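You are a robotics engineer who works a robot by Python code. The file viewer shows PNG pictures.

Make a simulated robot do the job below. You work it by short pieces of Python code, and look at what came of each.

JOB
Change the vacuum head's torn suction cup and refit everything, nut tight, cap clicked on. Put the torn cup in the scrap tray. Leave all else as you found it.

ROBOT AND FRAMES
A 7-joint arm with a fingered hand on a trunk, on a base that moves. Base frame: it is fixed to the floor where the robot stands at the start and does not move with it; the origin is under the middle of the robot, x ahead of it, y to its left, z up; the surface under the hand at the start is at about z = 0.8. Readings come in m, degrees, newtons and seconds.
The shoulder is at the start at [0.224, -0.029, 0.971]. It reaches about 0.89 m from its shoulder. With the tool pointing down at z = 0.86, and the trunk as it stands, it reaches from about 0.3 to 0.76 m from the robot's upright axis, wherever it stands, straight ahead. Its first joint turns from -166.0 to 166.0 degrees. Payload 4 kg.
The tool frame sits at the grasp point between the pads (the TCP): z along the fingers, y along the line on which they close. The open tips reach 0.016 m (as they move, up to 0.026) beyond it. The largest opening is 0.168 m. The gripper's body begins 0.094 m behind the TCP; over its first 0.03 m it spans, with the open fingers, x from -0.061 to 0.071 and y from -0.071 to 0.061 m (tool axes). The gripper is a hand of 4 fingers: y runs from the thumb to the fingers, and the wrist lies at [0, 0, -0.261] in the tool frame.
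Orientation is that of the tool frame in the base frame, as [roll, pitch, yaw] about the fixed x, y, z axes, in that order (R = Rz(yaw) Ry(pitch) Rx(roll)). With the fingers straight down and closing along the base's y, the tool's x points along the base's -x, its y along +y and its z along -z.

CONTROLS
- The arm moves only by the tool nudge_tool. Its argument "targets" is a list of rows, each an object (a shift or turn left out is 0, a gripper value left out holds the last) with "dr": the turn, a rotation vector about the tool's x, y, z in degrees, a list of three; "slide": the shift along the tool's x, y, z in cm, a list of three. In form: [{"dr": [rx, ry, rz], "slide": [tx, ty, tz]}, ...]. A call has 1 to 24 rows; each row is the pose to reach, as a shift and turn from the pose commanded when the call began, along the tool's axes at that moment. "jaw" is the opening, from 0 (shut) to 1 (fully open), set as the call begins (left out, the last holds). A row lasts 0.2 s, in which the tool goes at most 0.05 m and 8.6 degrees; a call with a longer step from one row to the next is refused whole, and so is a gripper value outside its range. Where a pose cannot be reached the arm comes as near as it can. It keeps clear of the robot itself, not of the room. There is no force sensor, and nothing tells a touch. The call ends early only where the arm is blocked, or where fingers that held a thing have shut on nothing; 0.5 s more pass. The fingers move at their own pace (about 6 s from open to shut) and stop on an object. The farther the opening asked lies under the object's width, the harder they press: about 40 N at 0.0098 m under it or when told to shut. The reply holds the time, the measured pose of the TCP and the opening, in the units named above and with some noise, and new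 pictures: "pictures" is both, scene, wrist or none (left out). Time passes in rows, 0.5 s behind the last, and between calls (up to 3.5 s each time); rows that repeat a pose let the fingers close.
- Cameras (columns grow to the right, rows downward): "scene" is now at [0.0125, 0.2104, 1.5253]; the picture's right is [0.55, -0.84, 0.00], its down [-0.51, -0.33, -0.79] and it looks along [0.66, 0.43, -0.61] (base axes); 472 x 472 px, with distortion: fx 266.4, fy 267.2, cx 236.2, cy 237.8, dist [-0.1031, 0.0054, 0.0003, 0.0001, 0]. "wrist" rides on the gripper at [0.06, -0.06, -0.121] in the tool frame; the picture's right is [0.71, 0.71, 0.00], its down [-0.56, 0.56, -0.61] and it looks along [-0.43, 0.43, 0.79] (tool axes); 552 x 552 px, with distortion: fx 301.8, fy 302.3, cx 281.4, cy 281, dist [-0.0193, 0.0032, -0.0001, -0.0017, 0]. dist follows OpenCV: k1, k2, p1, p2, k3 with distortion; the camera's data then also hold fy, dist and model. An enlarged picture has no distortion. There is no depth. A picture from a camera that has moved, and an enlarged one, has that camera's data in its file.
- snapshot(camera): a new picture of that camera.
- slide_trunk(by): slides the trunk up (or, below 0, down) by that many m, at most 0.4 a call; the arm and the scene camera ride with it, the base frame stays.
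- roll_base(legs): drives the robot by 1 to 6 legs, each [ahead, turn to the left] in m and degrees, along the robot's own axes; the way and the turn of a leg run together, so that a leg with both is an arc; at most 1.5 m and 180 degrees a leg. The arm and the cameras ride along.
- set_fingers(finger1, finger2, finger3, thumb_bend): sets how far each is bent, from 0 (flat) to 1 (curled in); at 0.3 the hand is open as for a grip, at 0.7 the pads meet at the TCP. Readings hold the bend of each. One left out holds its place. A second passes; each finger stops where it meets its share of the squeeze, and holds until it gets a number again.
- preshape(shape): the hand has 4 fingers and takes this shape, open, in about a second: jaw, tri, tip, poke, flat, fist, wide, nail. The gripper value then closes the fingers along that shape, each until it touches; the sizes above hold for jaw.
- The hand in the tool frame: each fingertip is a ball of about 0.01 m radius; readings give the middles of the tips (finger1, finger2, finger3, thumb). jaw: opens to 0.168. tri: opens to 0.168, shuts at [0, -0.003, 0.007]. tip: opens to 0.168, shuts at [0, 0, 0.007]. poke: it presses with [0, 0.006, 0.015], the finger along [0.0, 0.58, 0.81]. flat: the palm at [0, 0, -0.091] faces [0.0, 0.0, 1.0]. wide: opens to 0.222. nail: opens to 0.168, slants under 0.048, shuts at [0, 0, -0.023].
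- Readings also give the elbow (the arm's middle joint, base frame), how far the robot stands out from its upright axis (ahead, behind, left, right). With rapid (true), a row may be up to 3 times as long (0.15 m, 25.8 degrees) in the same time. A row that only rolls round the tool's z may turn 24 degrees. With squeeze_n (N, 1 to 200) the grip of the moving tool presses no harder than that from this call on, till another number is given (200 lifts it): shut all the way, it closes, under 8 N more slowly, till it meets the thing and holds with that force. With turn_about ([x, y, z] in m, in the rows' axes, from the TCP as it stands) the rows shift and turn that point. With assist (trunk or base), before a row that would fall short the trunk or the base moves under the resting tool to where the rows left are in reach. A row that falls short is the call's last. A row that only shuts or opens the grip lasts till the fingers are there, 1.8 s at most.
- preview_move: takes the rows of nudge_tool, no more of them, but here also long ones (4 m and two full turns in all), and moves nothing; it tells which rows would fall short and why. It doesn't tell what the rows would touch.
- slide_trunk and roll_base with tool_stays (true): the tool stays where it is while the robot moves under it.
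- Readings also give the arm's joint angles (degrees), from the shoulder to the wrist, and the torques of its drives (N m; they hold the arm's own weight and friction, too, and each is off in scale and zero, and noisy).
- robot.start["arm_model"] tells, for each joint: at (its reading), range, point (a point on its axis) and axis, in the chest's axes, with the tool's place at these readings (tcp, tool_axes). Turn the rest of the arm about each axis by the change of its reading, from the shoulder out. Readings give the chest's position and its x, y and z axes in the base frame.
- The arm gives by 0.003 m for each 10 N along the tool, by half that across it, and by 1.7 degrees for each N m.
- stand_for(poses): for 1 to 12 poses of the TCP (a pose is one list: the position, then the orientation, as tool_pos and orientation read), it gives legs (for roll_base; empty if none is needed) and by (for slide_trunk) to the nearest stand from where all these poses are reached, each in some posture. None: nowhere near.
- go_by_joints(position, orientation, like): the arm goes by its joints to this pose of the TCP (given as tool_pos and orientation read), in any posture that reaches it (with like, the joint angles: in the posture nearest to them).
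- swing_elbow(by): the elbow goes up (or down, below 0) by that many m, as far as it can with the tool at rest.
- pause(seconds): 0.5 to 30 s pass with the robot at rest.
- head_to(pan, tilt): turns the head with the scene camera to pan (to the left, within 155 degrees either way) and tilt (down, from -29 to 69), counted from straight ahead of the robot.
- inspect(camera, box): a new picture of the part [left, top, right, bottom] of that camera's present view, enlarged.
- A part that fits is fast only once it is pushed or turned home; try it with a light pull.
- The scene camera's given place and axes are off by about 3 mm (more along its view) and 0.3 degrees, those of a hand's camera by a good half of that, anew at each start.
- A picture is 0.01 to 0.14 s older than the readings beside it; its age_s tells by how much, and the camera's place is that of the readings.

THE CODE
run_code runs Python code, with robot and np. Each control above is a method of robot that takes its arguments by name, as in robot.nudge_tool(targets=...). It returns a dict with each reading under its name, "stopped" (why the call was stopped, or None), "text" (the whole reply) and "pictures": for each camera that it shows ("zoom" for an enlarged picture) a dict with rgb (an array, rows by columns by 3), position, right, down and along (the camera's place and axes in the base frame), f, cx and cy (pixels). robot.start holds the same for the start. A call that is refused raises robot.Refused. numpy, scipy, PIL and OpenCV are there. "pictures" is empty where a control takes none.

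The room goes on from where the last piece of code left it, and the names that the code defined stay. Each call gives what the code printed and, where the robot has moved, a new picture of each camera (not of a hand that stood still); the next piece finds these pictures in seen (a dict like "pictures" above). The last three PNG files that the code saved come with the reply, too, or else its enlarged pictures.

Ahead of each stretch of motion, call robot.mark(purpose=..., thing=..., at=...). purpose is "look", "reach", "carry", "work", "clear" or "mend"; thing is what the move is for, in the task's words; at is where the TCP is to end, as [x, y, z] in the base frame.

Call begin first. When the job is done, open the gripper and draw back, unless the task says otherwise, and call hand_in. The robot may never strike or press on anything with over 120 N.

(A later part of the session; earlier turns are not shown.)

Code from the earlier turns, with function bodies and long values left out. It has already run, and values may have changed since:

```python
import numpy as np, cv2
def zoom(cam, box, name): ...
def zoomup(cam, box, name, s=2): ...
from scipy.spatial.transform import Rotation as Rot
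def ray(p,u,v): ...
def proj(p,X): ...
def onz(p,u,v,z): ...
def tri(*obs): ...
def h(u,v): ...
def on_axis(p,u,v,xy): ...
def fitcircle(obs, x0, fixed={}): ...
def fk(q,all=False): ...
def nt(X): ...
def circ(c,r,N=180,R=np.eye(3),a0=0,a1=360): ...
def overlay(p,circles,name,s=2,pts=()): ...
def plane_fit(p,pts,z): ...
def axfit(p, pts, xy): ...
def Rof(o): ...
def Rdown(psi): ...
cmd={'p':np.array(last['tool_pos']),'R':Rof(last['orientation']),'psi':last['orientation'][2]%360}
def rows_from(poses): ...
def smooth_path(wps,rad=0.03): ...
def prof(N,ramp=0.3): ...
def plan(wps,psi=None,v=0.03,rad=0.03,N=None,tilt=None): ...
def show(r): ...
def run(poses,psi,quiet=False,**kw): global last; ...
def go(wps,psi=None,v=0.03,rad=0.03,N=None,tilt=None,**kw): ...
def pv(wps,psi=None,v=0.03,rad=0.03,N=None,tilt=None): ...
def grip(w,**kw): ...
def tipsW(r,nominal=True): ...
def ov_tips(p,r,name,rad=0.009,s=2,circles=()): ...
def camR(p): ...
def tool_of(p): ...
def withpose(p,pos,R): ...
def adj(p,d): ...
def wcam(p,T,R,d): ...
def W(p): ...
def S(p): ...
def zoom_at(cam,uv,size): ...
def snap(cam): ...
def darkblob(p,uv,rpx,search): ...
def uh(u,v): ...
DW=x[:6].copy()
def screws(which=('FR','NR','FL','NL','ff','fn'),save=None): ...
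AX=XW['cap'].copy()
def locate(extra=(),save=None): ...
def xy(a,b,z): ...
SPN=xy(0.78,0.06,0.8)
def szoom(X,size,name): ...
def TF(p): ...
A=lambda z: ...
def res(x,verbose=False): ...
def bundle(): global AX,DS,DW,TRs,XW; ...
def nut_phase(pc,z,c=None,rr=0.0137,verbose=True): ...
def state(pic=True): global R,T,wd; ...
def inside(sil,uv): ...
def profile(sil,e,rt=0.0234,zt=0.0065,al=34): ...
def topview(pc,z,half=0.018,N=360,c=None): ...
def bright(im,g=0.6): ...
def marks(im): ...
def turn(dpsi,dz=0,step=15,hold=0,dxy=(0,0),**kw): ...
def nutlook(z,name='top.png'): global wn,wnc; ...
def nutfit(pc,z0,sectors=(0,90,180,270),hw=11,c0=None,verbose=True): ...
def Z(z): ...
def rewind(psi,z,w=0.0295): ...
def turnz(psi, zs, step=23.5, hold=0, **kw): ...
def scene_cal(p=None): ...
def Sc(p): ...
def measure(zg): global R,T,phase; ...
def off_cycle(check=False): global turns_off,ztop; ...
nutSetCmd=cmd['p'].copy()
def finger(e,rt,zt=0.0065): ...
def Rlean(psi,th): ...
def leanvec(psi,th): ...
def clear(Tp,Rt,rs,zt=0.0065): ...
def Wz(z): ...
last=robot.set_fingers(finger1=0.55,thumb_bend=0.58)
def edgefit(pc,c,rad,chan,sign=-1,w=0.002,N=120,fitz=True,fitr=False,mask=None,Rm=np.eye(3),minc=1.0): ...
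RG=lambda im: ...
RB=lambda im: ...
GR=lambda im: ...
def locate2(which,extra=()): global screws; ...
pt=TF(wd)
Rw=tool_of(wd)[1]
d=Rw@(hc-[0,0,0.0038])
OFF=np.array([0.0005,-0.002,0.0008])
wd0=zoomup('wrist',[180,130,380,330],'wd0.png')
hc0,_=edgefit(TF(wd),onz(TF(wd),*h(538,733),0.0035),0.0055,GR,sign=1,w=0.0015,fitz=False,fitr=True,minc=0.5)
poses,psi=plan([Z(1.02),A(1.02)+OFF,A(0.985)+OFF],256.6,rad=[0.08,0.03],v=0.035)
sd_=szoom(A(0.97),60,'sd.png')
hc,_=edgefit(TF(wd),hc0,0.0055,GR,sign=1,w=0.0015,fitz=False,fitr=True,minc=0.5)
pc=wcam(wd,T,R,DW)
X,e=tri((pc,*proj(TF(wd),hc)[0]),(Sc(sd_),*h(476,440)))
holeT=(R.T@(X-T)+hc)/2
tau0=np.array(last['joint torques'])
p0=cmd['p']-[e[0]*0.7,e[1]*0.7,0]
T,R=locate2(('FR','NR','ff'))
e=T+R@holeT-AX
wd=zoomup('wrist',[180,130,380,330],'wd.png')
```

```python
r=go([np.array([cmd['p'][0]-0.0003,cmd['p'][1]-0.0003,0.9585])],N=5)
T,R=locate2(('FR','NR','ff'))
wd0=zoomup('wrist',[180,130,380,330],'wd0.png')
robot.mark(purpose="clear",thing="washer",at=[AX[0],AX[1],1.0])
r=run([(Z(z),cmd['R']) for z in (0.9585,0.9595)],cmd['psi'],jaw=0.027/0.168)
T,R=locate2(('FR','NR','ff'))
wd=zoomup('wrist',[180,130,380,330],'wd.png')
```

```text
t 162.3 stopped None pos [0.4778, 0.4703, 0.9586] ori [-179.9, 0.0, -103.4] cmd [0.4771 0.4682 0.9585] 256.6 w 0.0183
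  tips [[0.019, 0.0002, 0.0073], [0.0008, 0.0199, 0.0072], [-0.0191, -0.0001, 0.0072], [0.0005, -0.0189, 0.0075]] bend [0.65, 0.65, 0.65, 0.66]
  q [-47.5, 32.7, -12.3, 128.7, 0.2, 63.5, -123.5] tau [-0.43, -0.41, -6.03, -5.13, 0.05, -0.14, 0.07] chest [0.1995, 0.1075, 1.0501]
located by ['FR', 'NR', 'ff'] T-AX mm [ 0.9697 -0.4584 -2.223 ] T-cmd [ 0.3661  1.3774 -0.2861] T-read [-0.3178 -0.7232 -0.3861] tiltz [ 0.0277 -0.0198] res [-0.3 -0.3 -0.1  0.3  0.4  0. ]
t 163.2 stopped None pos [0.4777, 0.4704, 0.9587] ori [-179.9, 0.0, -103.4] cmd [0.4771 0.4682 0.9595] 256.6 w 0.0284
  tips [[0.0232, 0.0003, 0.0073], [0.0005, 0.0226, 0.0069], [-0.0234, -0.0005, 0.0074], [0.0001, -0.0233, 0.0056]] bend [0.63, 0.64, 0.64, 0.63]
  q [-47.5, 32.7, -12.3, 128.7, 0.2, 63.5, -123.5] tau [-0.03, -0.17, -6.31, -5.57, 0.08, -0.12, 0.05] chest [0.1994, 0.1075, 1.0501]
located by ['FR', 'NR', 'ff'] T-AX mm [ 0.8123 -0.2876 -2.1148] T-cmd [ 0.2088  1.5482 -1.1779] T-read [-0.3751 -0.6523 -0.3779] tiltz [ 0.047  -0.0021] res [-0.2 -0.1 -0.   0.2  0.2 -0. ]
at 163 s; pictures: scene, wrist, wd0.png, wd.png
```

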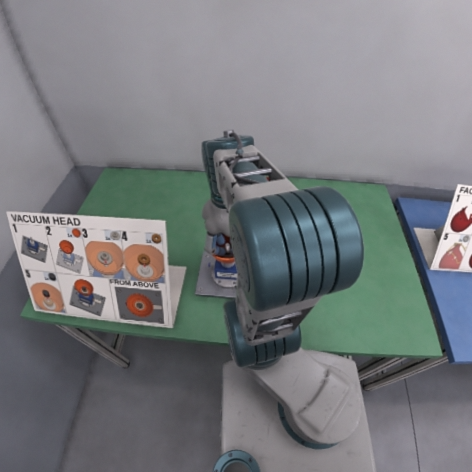

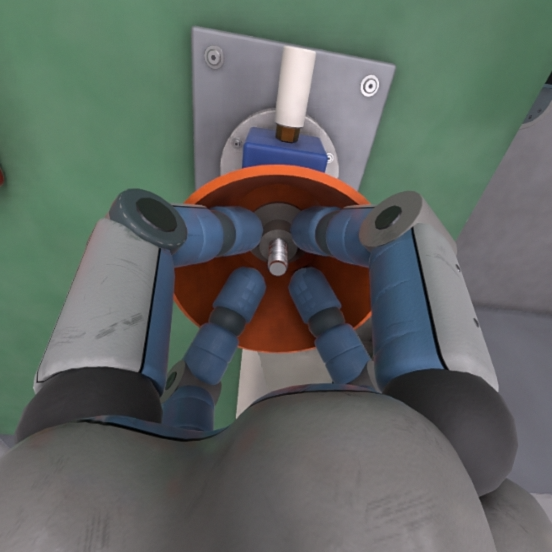

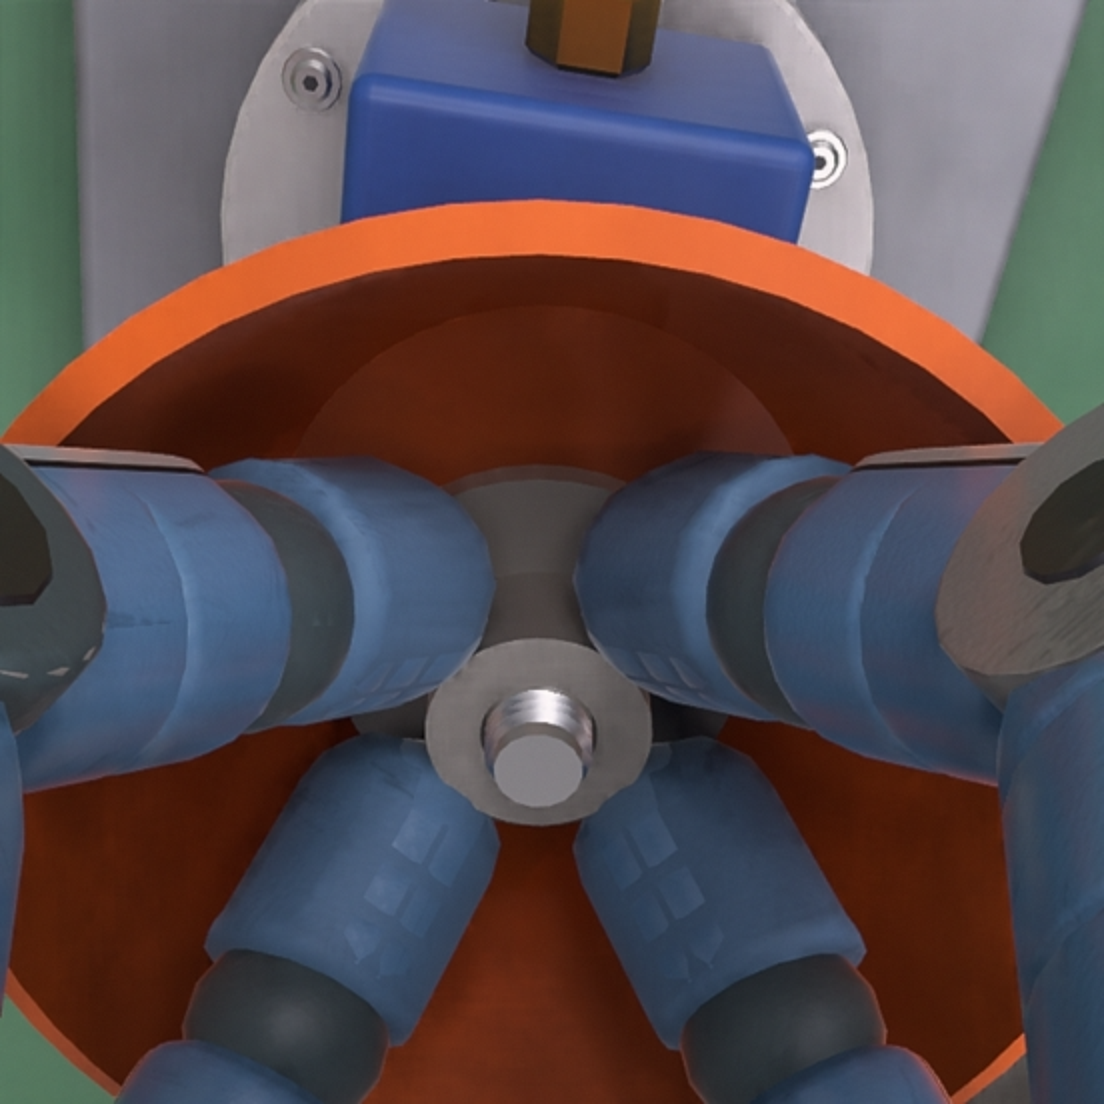

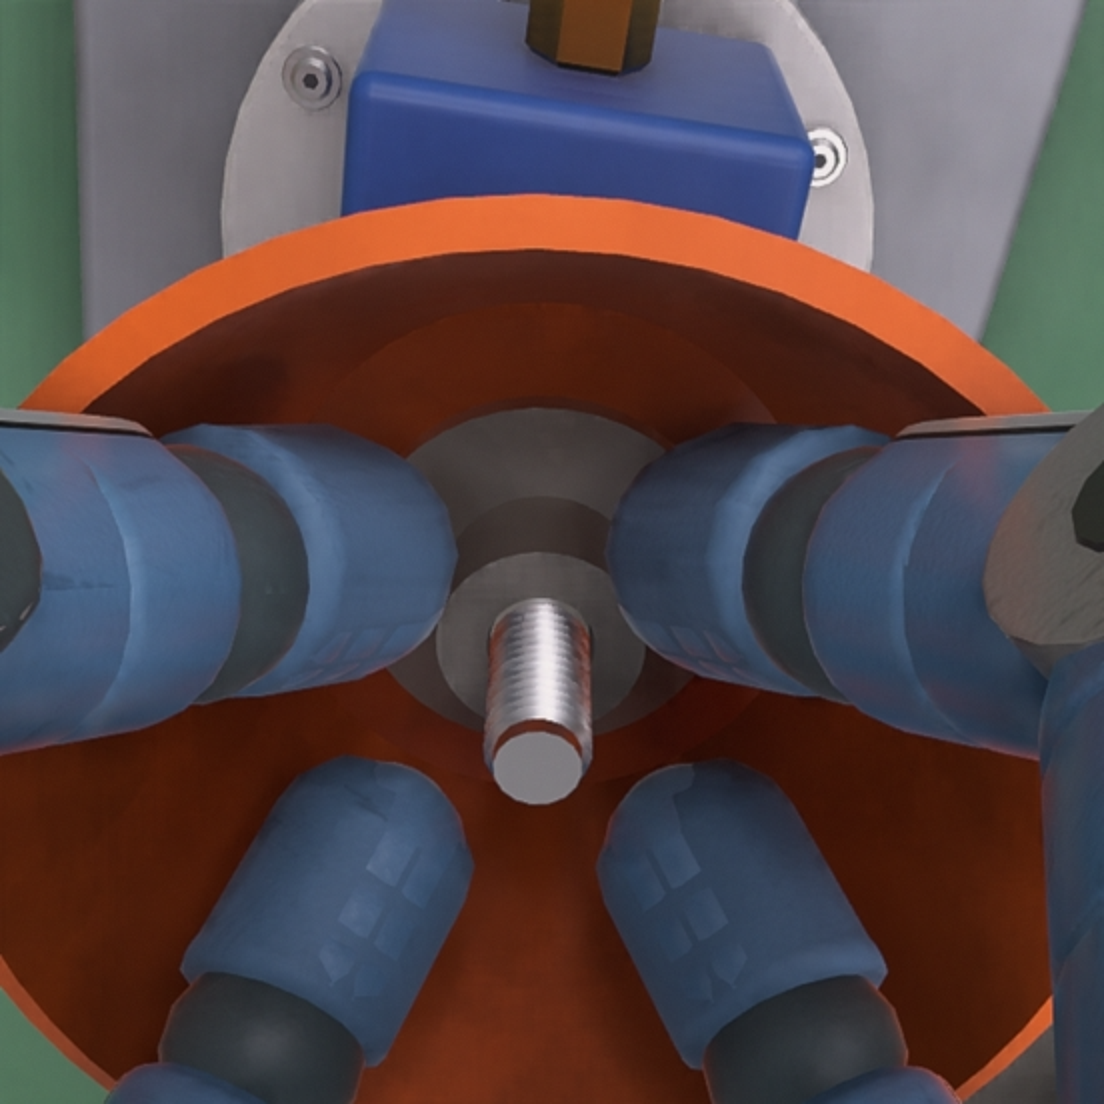

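```python
pc=wcam(wd,T,R,DW)
print('boss top',axfit(pc,[(436,641),(645,643),(541,552),(480,712),(602,714)],AX),'flange',axfit(pc,[(541,407),(405,456),(668,450),(385,670),(695,680)],AX))
robot.mark(purpose="reach",thing="nut",at=list(SPN+[0,0,0.817]))
tg=nutSetCmd+[0,0,0.018]
poses,psi=plan([Z(1.02),[tg[0],tg[1],0.99],tg],290,rad=[0.035,0.11],v=0.035)
cl=np.round([clear(p,R_,[0.0235+min(0.0045,0.0028*i)]*4).min() for i,(p,R_) in enumerate(poses)]);print(cl)
r=run(poses[:3],cmd['psi']+np.degrees(Rot.from_matrix(poses[2][1]@cmd['R'].T).as_rotvec()[2]),quiet=True) if False else None
r=go([Z(0.972)],N=2,quiet=True)
poses,psi=plan([Z(1.02),[tg[0],tg[1],0.99],tg],290,rad=[0.035,0.11],v=0.035)
r=run(poses,psi,jaw=0.037/0.168)
wd=zoomup('wrist',[180,130,380,330],'wd.png')
sd_=szoom(A(0.945),50,'sd.png')
```

```text
boss top (array([0.9391, 0.0104]), np.float64(6.858701331355959e-05)) flange (array([0.9277, 0.0202]), np.float64(9.258958860418814e-05))
[ 11.  15.  23.  34.  38.  33.  43.  70.  95. 115. 129. 141. 151. 156. 160. 161. 162.]
t 167.9 stopped None pos [0.6928, 0.3632, 0.8338] ori [179.9, -0.2, -70.2] cmd [0.6935 0.362  0.8348] 290 w 0.0359
  tips [[0.0286, 0.0002, 0.0069], [-0.0003, 0.0274, 0.0064], [-0.028, -0.0005, 0.0069], [-0.0003, -0.0284, 0.0071]] bend [0.61, 0.61, 0.61, 0.62]
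  q [1.2, -0.3, 18.1, 121.2, 0.2, 40.8, -172.3] tau [0.58, 0.37, -12.58, -4.38, -0.06, -0.1, -0.01] chest [0.1996, 0.1073, 1.05]
at 168 s; pictures: scene, wrist, wd.png, sd.png
```

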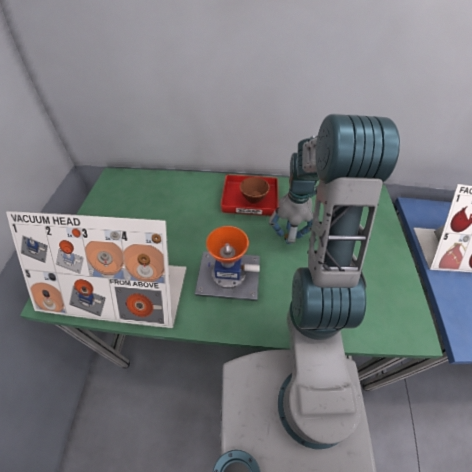

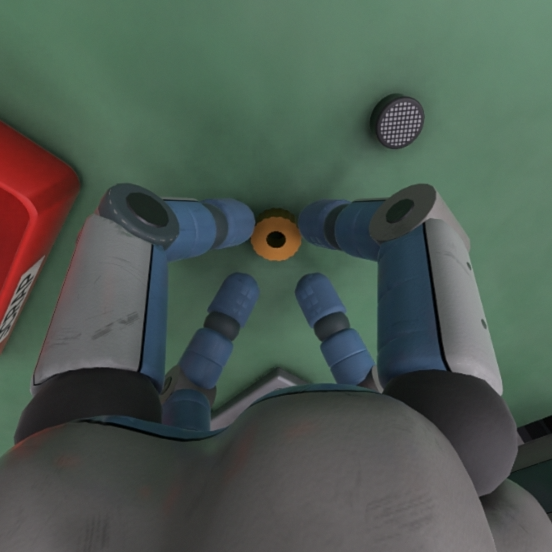

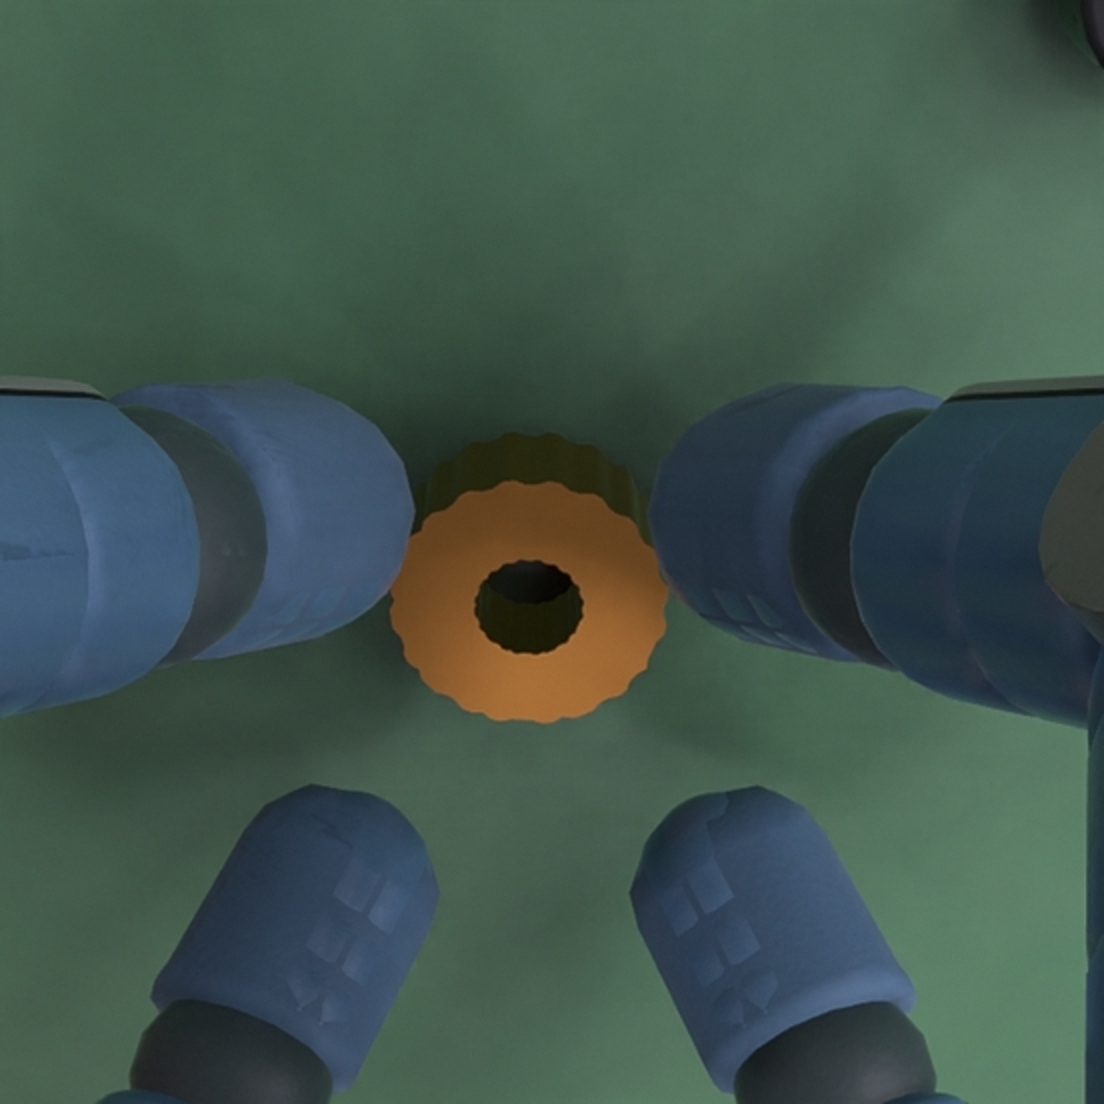

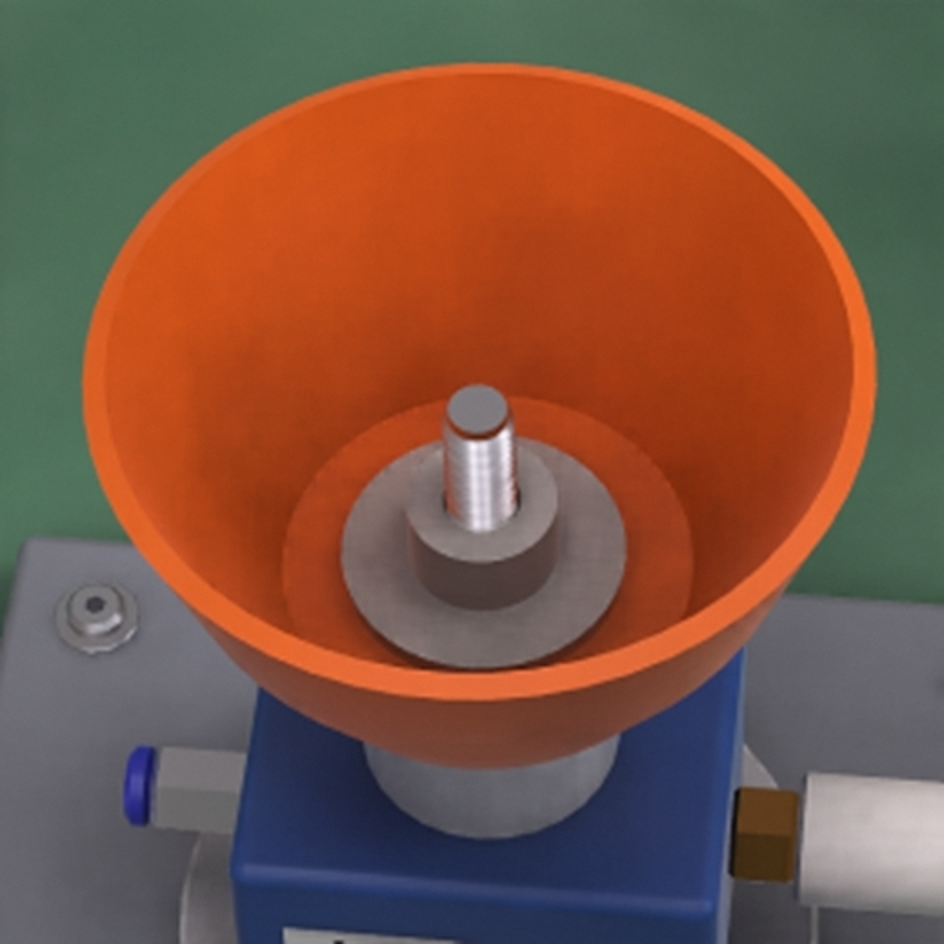

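```python
pt=TF(wd);Rw=tool_of(wd)[1]
hc,_=edgefit(pt,onz(pt,*h(529,607),0.022),0.0138,RB,sign=-1,w=0.0015,fitz=True)
hc,_=edgefit(pt,onz(pt,*h(529,607),0.022),0.0138,RB,sign=-1,w=0.0015,fitz=False,fitr=True)
d=Rw@(hc-[0,0,0.0048]);print(d)
r=go([cmd['p']+d],286,N=4)
r=grip(0.015,squeeze_n=7)
wd=zoomup('wrist',[180,130,380,330],'wd.png')
```

```text
circle [ 1.0237 -2.0762 21.463 ] r 13.80 n 120 med 0.171
   circle [ 0.7966 -1.8611 22.    ] r 13.85 n 120 med 0.178
[ 0.002  -0.0002 -0.0172]
t 168.9 stopped None pos [0.6977, 0.3653, 0.8169] ori [179.8, -0.2, -73.7] cmd [0.6955 0.3618 0.8176] 286 w 0.0362
  tips [[0.0286, 0.0002, 0.0069], [-0.0003, 0.0274, 0.0064], [-0.028, -0.0005, 0.0069], [-0.0003, -0.0284, 0.0071]] bend [0.61, 0.61, 0.61, 0.61]
  q [1.0, 0.3, 21.3, 120.7, 0.2, 38.2, -169.2] tau [-0.52, -0.16, -11.64, -3.63, -0.08, -0.14, 0.01] chest [0.1994, 0.1072, 1.0501]
t 169.7 stopped None pos [0.6968, 0.3639, 0.8175] ori [-180.0, 0.0, -73.7] cmd [0.6955 0.3618 0.8176] 286 w 0.0296
  tips [[0.0201, 0.0003, 0.0042], [-0.0006, 0.0199, 0.0053], [-0.0201, 0.0005, 0.0049], [-0.0001, -0.0206, 0.0049]] bend [0.65, 0.65, 0.65, 0.63]
  q [0.9, 0.3, 21.2, 121.1, 0.2, 37.8, -169.1] tau [0.42, -0.17, -12.45, -4.49, -0.04, -0.04, 0.0] chest [0.2, 0.1068, 1.0505]
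at 170 s; pictures: scene, wrist, wd.png
```

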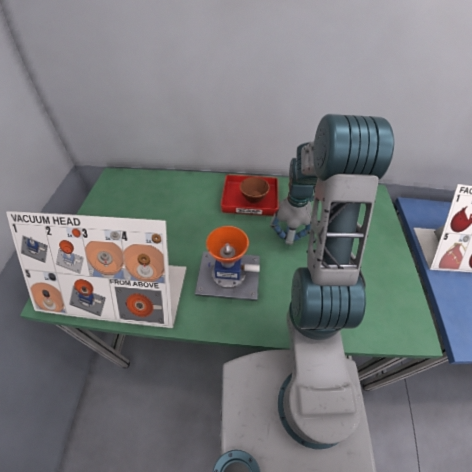

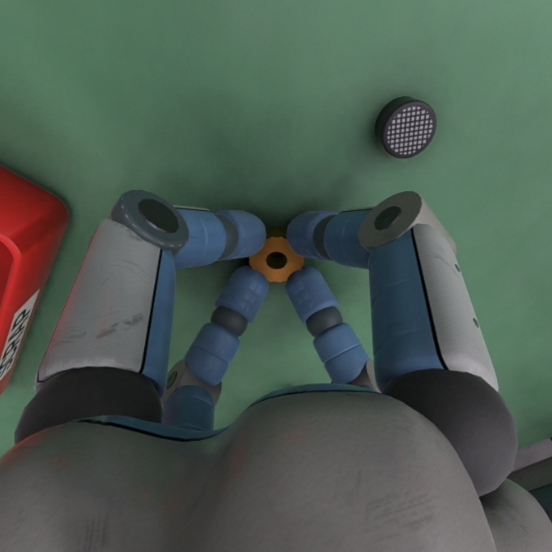

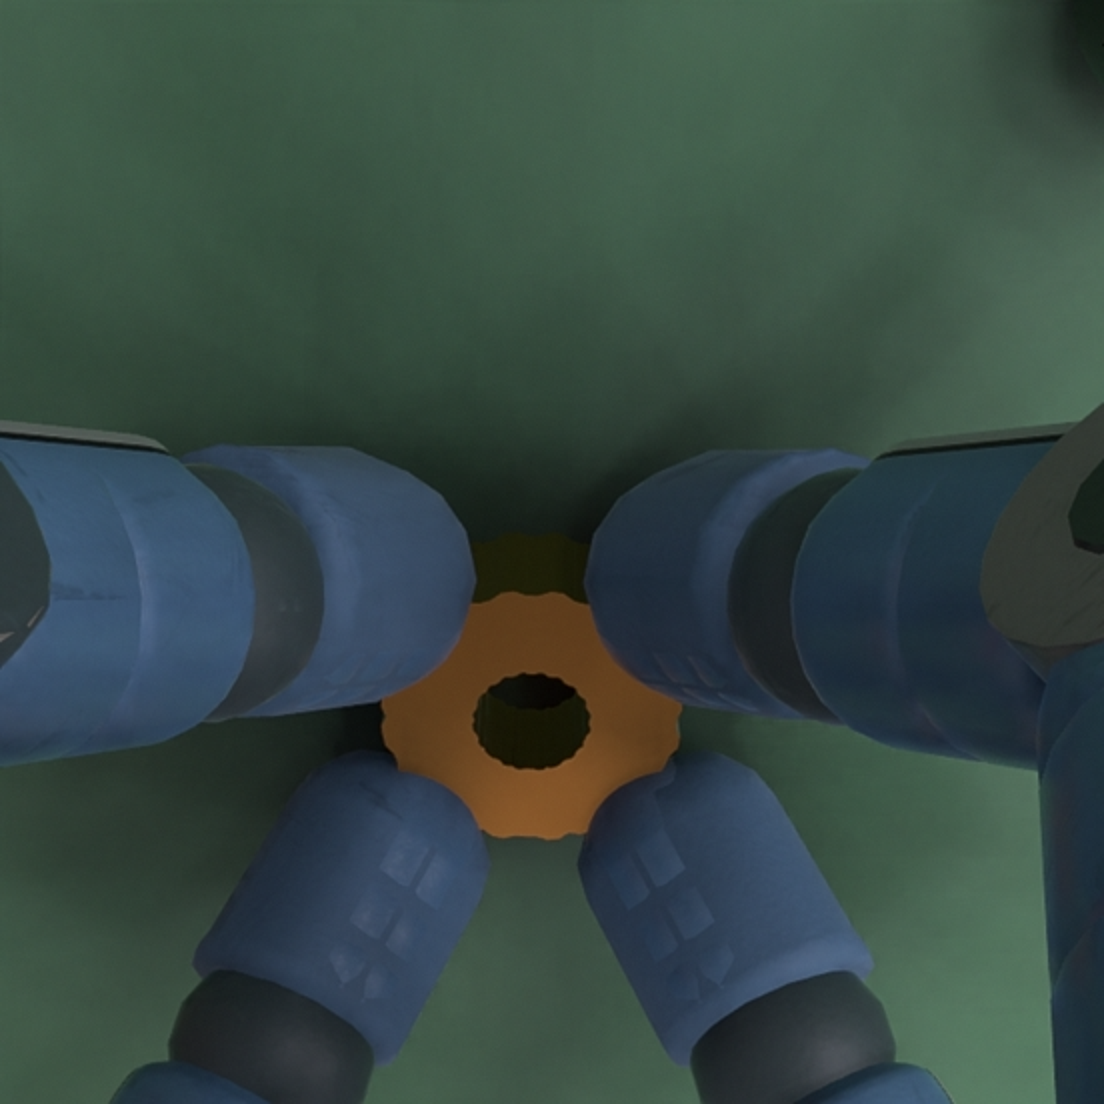

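```python
robot.mark(purpose="carry",thing="nut",at=[AX[0],AX[1],0.9605])
def nuthole(p,uv=(531,721)):
    return edgefit(TF(p),onz(TF(p),*h(*uv),0.0045),0.0054,RB,sign=1,w=0.0015,fitz=False,fitr=True,minc=0.5)[0]
hc0=nuthole(wd)
r=go([Z(0.83)],N=3)
wd0=zoomup('wrist',[180,130,380,330],'wd0.png');hc=nuthole(wd0)
assert np.linalg.norm(hc-hc0)<0.0008
OFF=np.array([0.0,-0.0016,0.0005])
poses,psi=plan([Z(1.015),A(1.015)+OFF,A(0.9795)+OFF],328,rad=[0.11,0.03],v=0.035)
txt=robot.preview_move(targets=rows_from(poses))['text'];print(len(poses),txt);assert txt.startswith('every')
r=run(poses,psi)
T,R=locate()
wd=zoomup('wrist',[180,130,380,330],'wd.png');hc=nuthole(wd)
sd_=szoom(A(0.97),60,'sd.png')
print('hole',(T+R@hc-AX)*1000)
```

```text
circle [-0.2848 -0.0637  4.5   ] r 5.38 n 120 med 0.049
t 170.8 stopped None pos [0.696, 0.364, 0.8304] ori [-180.0, -0.1, -73.7] cmd [0.6955 0.3618 0.83  ] 286 w 0.0296
  tips [[0.0201, 0.0003, 0.0042], [-0.0006, 0.0199, 0.0053], [-0.0201, 0.0005, 0.0049], [-0.0001, -0.0206, 0.0049]] bend [0.65, 0.65, 0.65, 0.63]
  q [1.1, 0.2, 19.2, 120.7, 0.2, 40.1, -169.1] tau [-0.33, -0.29, -12.87, -4.63, -0.02, 0.04, 0.04] chest [0.2001, 0.1068, 1.0506]
   circle [-0.1989 -0.1315  4.5   ] r 5.37 n 120 med 0.044
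17 every row is in reach
fingertips at the last pose, as now bent (base frame): [[0.494, 0.459, 0.975], [0.466, 0.453, 0.975], [0.46, 0.48, 0.975], [0.488, 0.487, 0.975]]
t 174.5 stopped None pos [0.477, 0.4708, 0.9799] ori [-180.0, -0.1, -31.8] cmd [0.4765 0.4684 0.98  ] 328 w 0.0296
  tips [[0.0201, 0.0003, 0.0042], [0.0004, 0.0201, 0.004], [-0.0201, 0.0005, 0.0049], [-0.0001, -0.0206, 0.0049]] bend [0.65, 0.66, 0.65, 0.63]
  q [4.9, -52.0, -8.2, 120.5, 0.6, 67.8, -163.1] tau [-0.12, -0.88, -7.7, -5.84, 0.13, 0.0, -0.03] chest [0.1999, 0.1069, 1.0507]
located by ['FR', 'FL', 'ff'] T-AX mm [-0.1551  0.6929 18.694 ] T-cmd [-0.1551  2.2929 -0.869 ] T-read [-0.6426 -0.0718 -0.769 ] tiltz [ 0.1551 -0.1367] res [-0.5 -0.5  0.   0.3  0.6  0.3]
   circle [-0.2574 -0.2055  4.5   ] r 5.42 n 115 med 0.052
hole [-0.2527  0.9927 14.193 ]
at 175 s; pictures: scene, wrist, wd0.png, wd.png, sd.png
```

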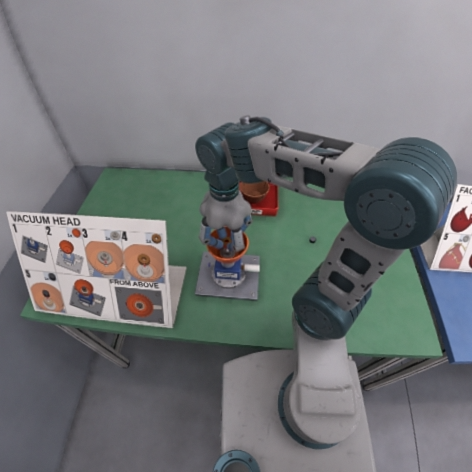

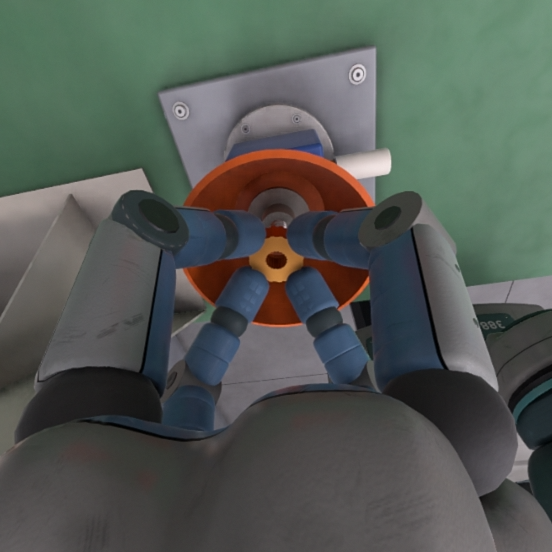

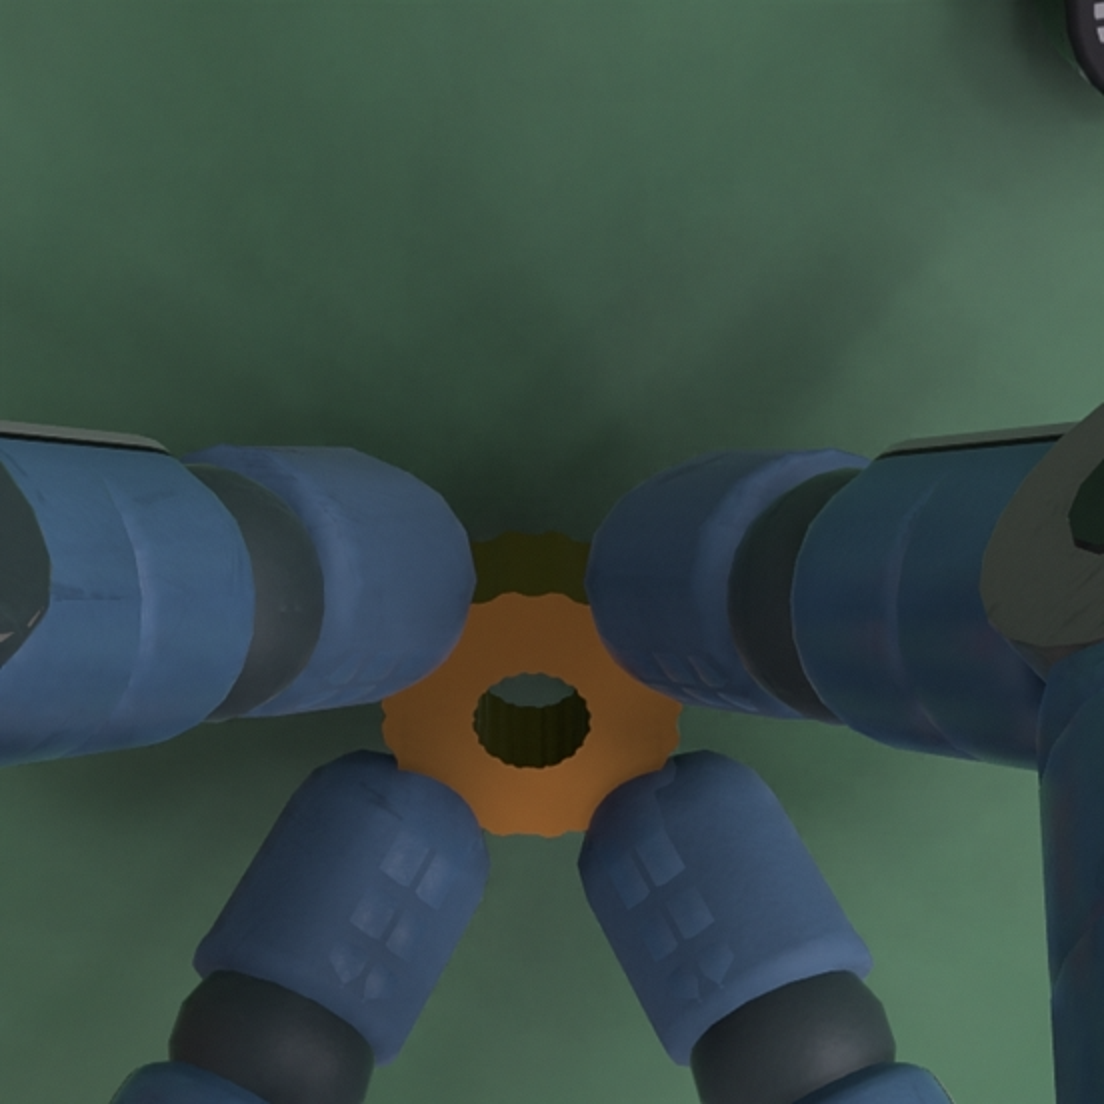

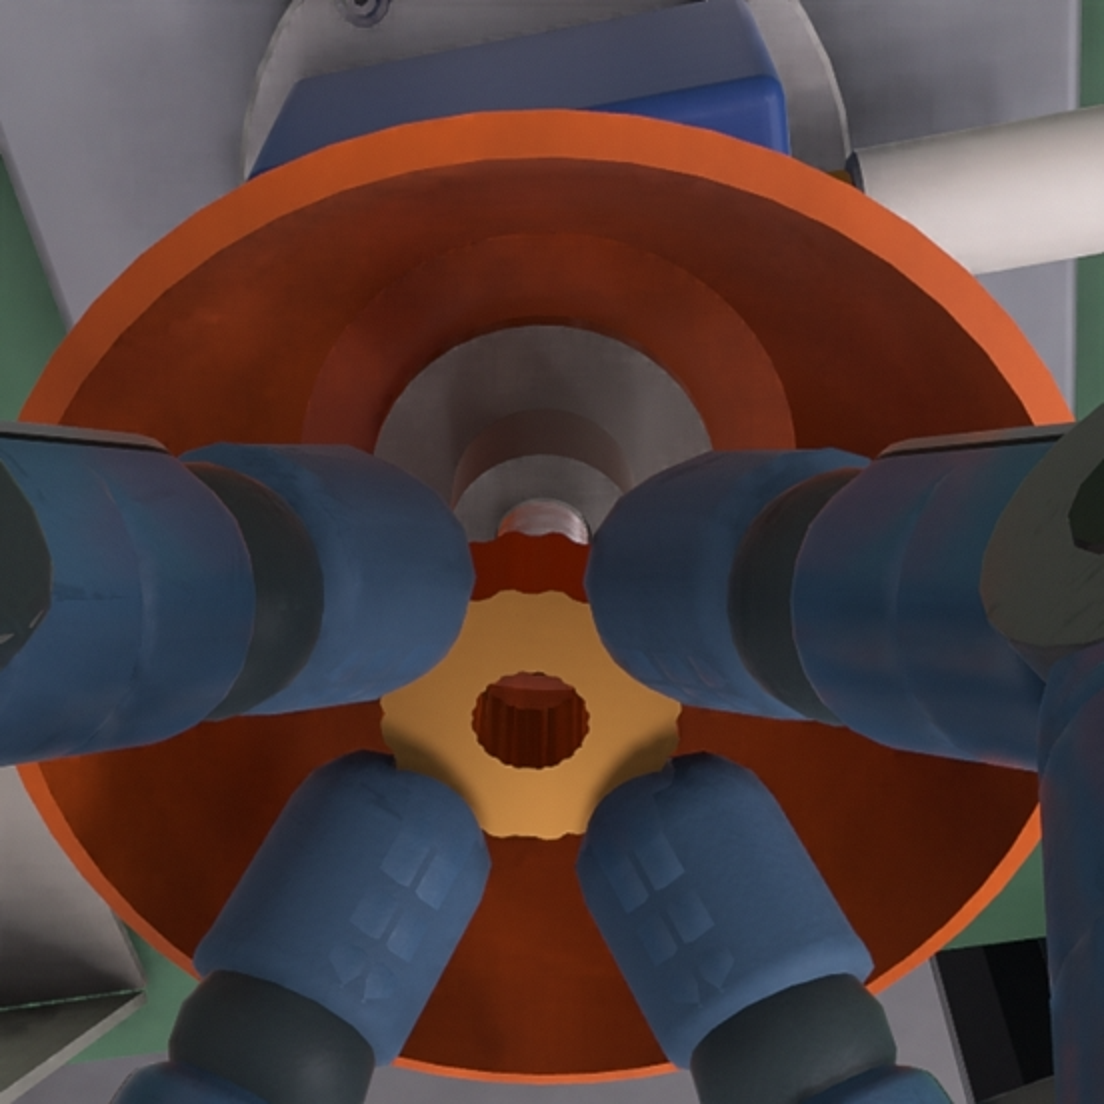

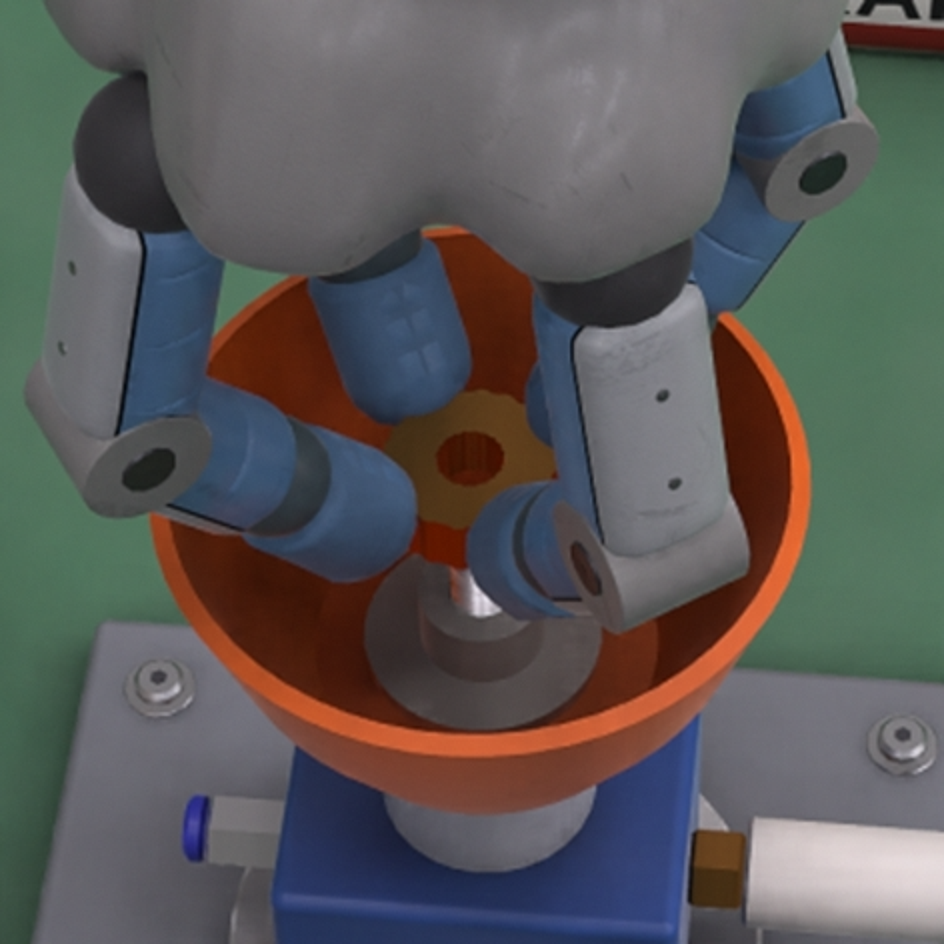

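```python
pc=wcam(wd,T,R,DW)
X,e=tri((pc,*proj(TF(wd),hc)[0]),(Sc(sd_),*h(470,458)));print((X-AX)*1000,e,R.T@(X-T))
holeT=(R.T@(X-T)+hc)/2;e=T+R@holeT-AX;print(e*1000)
tau0=np.array(last['joint torques'])
p0=cmd['p']-[e[0]*0.7,e[1]*0.7,0]
r=run([(p0-[0,0,dz],cmd['R']) for dz in (0.001,0.003,0.005,0.007,0.009)],cmd['psi'])
T,R=locate();e=T+R@holeT-AX;print('hole',e*1000,np.array(last['joint torques'])-tau0)
wd=zoomup('wrist',[180,130,380,330],'wd.png');hc2=nuthole(wd)
```

```text
[-0.0322  0.917  14.4433] [np.float64(0.00012152151580338063), np.float64(0.00012152151580339416)] [-0.     -0.0003  0.0043]
[-0.1425  0.9549 14.3182]
t 175.8 stopped None pos [0.476, 0.4687, 0.9695] ori [-180.0, -0.1, -31.8] cmd [0.4766 0.4678 0.971 ] 328 w 0.0293
  tips [[0.0201, 0.0003, 0.0042], [0.0001, 0.0203, 0.0055], [-0.0201, 0.0005, 0.0049], [-0.0001, -0.0206, 0.0049]] bend [0.65, 0.66, 0.65, 0.63]
  q [5.1, -52.2, -7.8, 121.9, 0.6, 65.9, -163.0] tau [-0.09, -0.59, -7.38, -5.68, 0.05, -0.13, 0.01] chest [0.2, 0.1068, 1.0507]
located by ['FR', 'FL', 'ff'] T-AX mm [-0.4625 -0.59    9.5595] T-cmd [-0.5622  1.6784 -1.0035] T-read [0.05   0.7452 0.4965] tiltz [ 0.1375 -0.1595] res [-0.5  0.1 -0.1 -0.3  0.5  0.2]
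hole [-0.4514 -0.3298  5.1836] [ 0.03  0.29  0.32  0.16 -0.08 -0.13  0.04]
   circle [-0.2173 -0.2472  4.5   ] r 5.41 n 120 med 0.038
at 176 s; pictures: scene, wrist, wd.png
```

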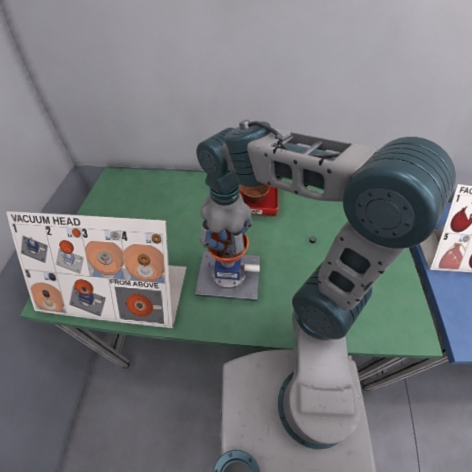

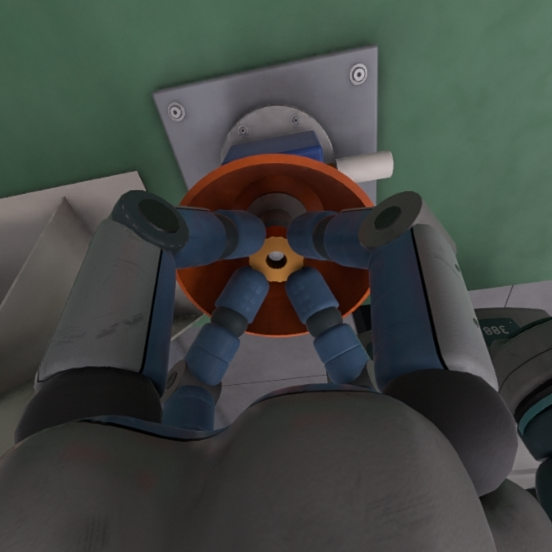

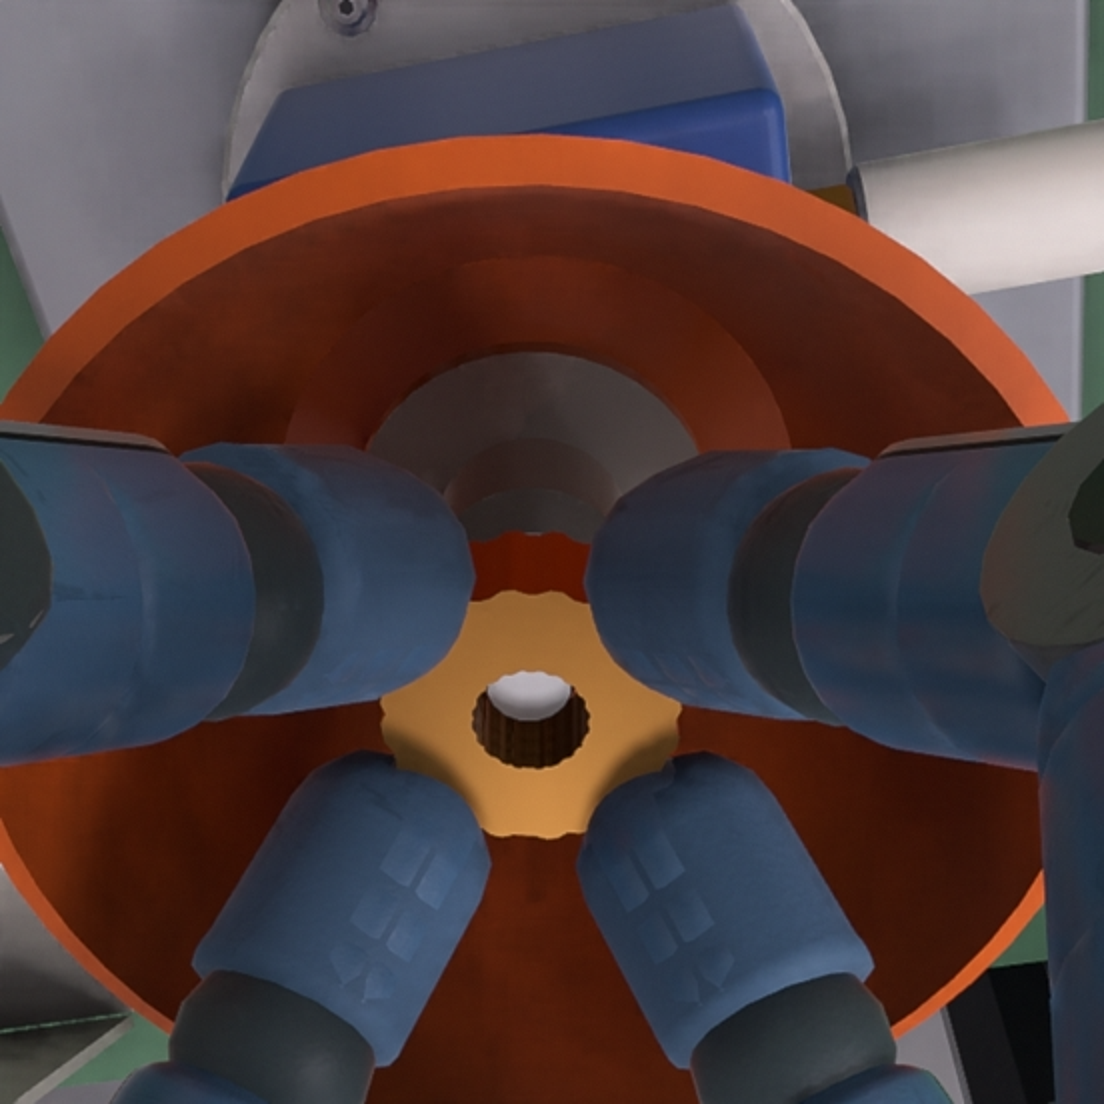

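```python
r=go([np.array([cmd['p'][0]+0.0001,cmd['p'][1]+0.0003,0.9603])],N=4,quiet=True)
ztop=measure(0.956)
robot.mark(purpose="work",thing="nut",at=[AX[0],AX[1],0.956])
r=turnz(-18,[(1,0.9585)],step=21,quiet=True)
z=measure(ztop-0.0015);print(z-ztop);ztop=z
```

```text
t 177 nut top 0.95643 (scene 0.95649 r 0.0138) side -0.06 ph 2.1 r 0.01374 | T-AX [-0.2 -0.5 -0.2] T-cmd z -0.1 | r_tip 0.0203 tipz 0.0049 w 0.0293 q7 -163 yaw -31.8 tau [0.62, -0.04, -6.88, -4.62, 0.12, 0.27, 0.02]
t 182 nut top 0.95479 (scene 0.95499 r 0.0139) side 0.08 ph 16.8 r 0.01383 | T-AX [ 0.4 -0.3 -1.5] T-cmd z 0.5 | r_tip 0.0204 tipz 0.0049 w 0.0292 q7 153 yaw -18.3 tau [0.24, -0.01, -4.86, -4.59, 0.21, 0.06, 0.03]
-0.00157106461739287
at 182 s; pictures: scene, wrist, top.png, wn.png
```

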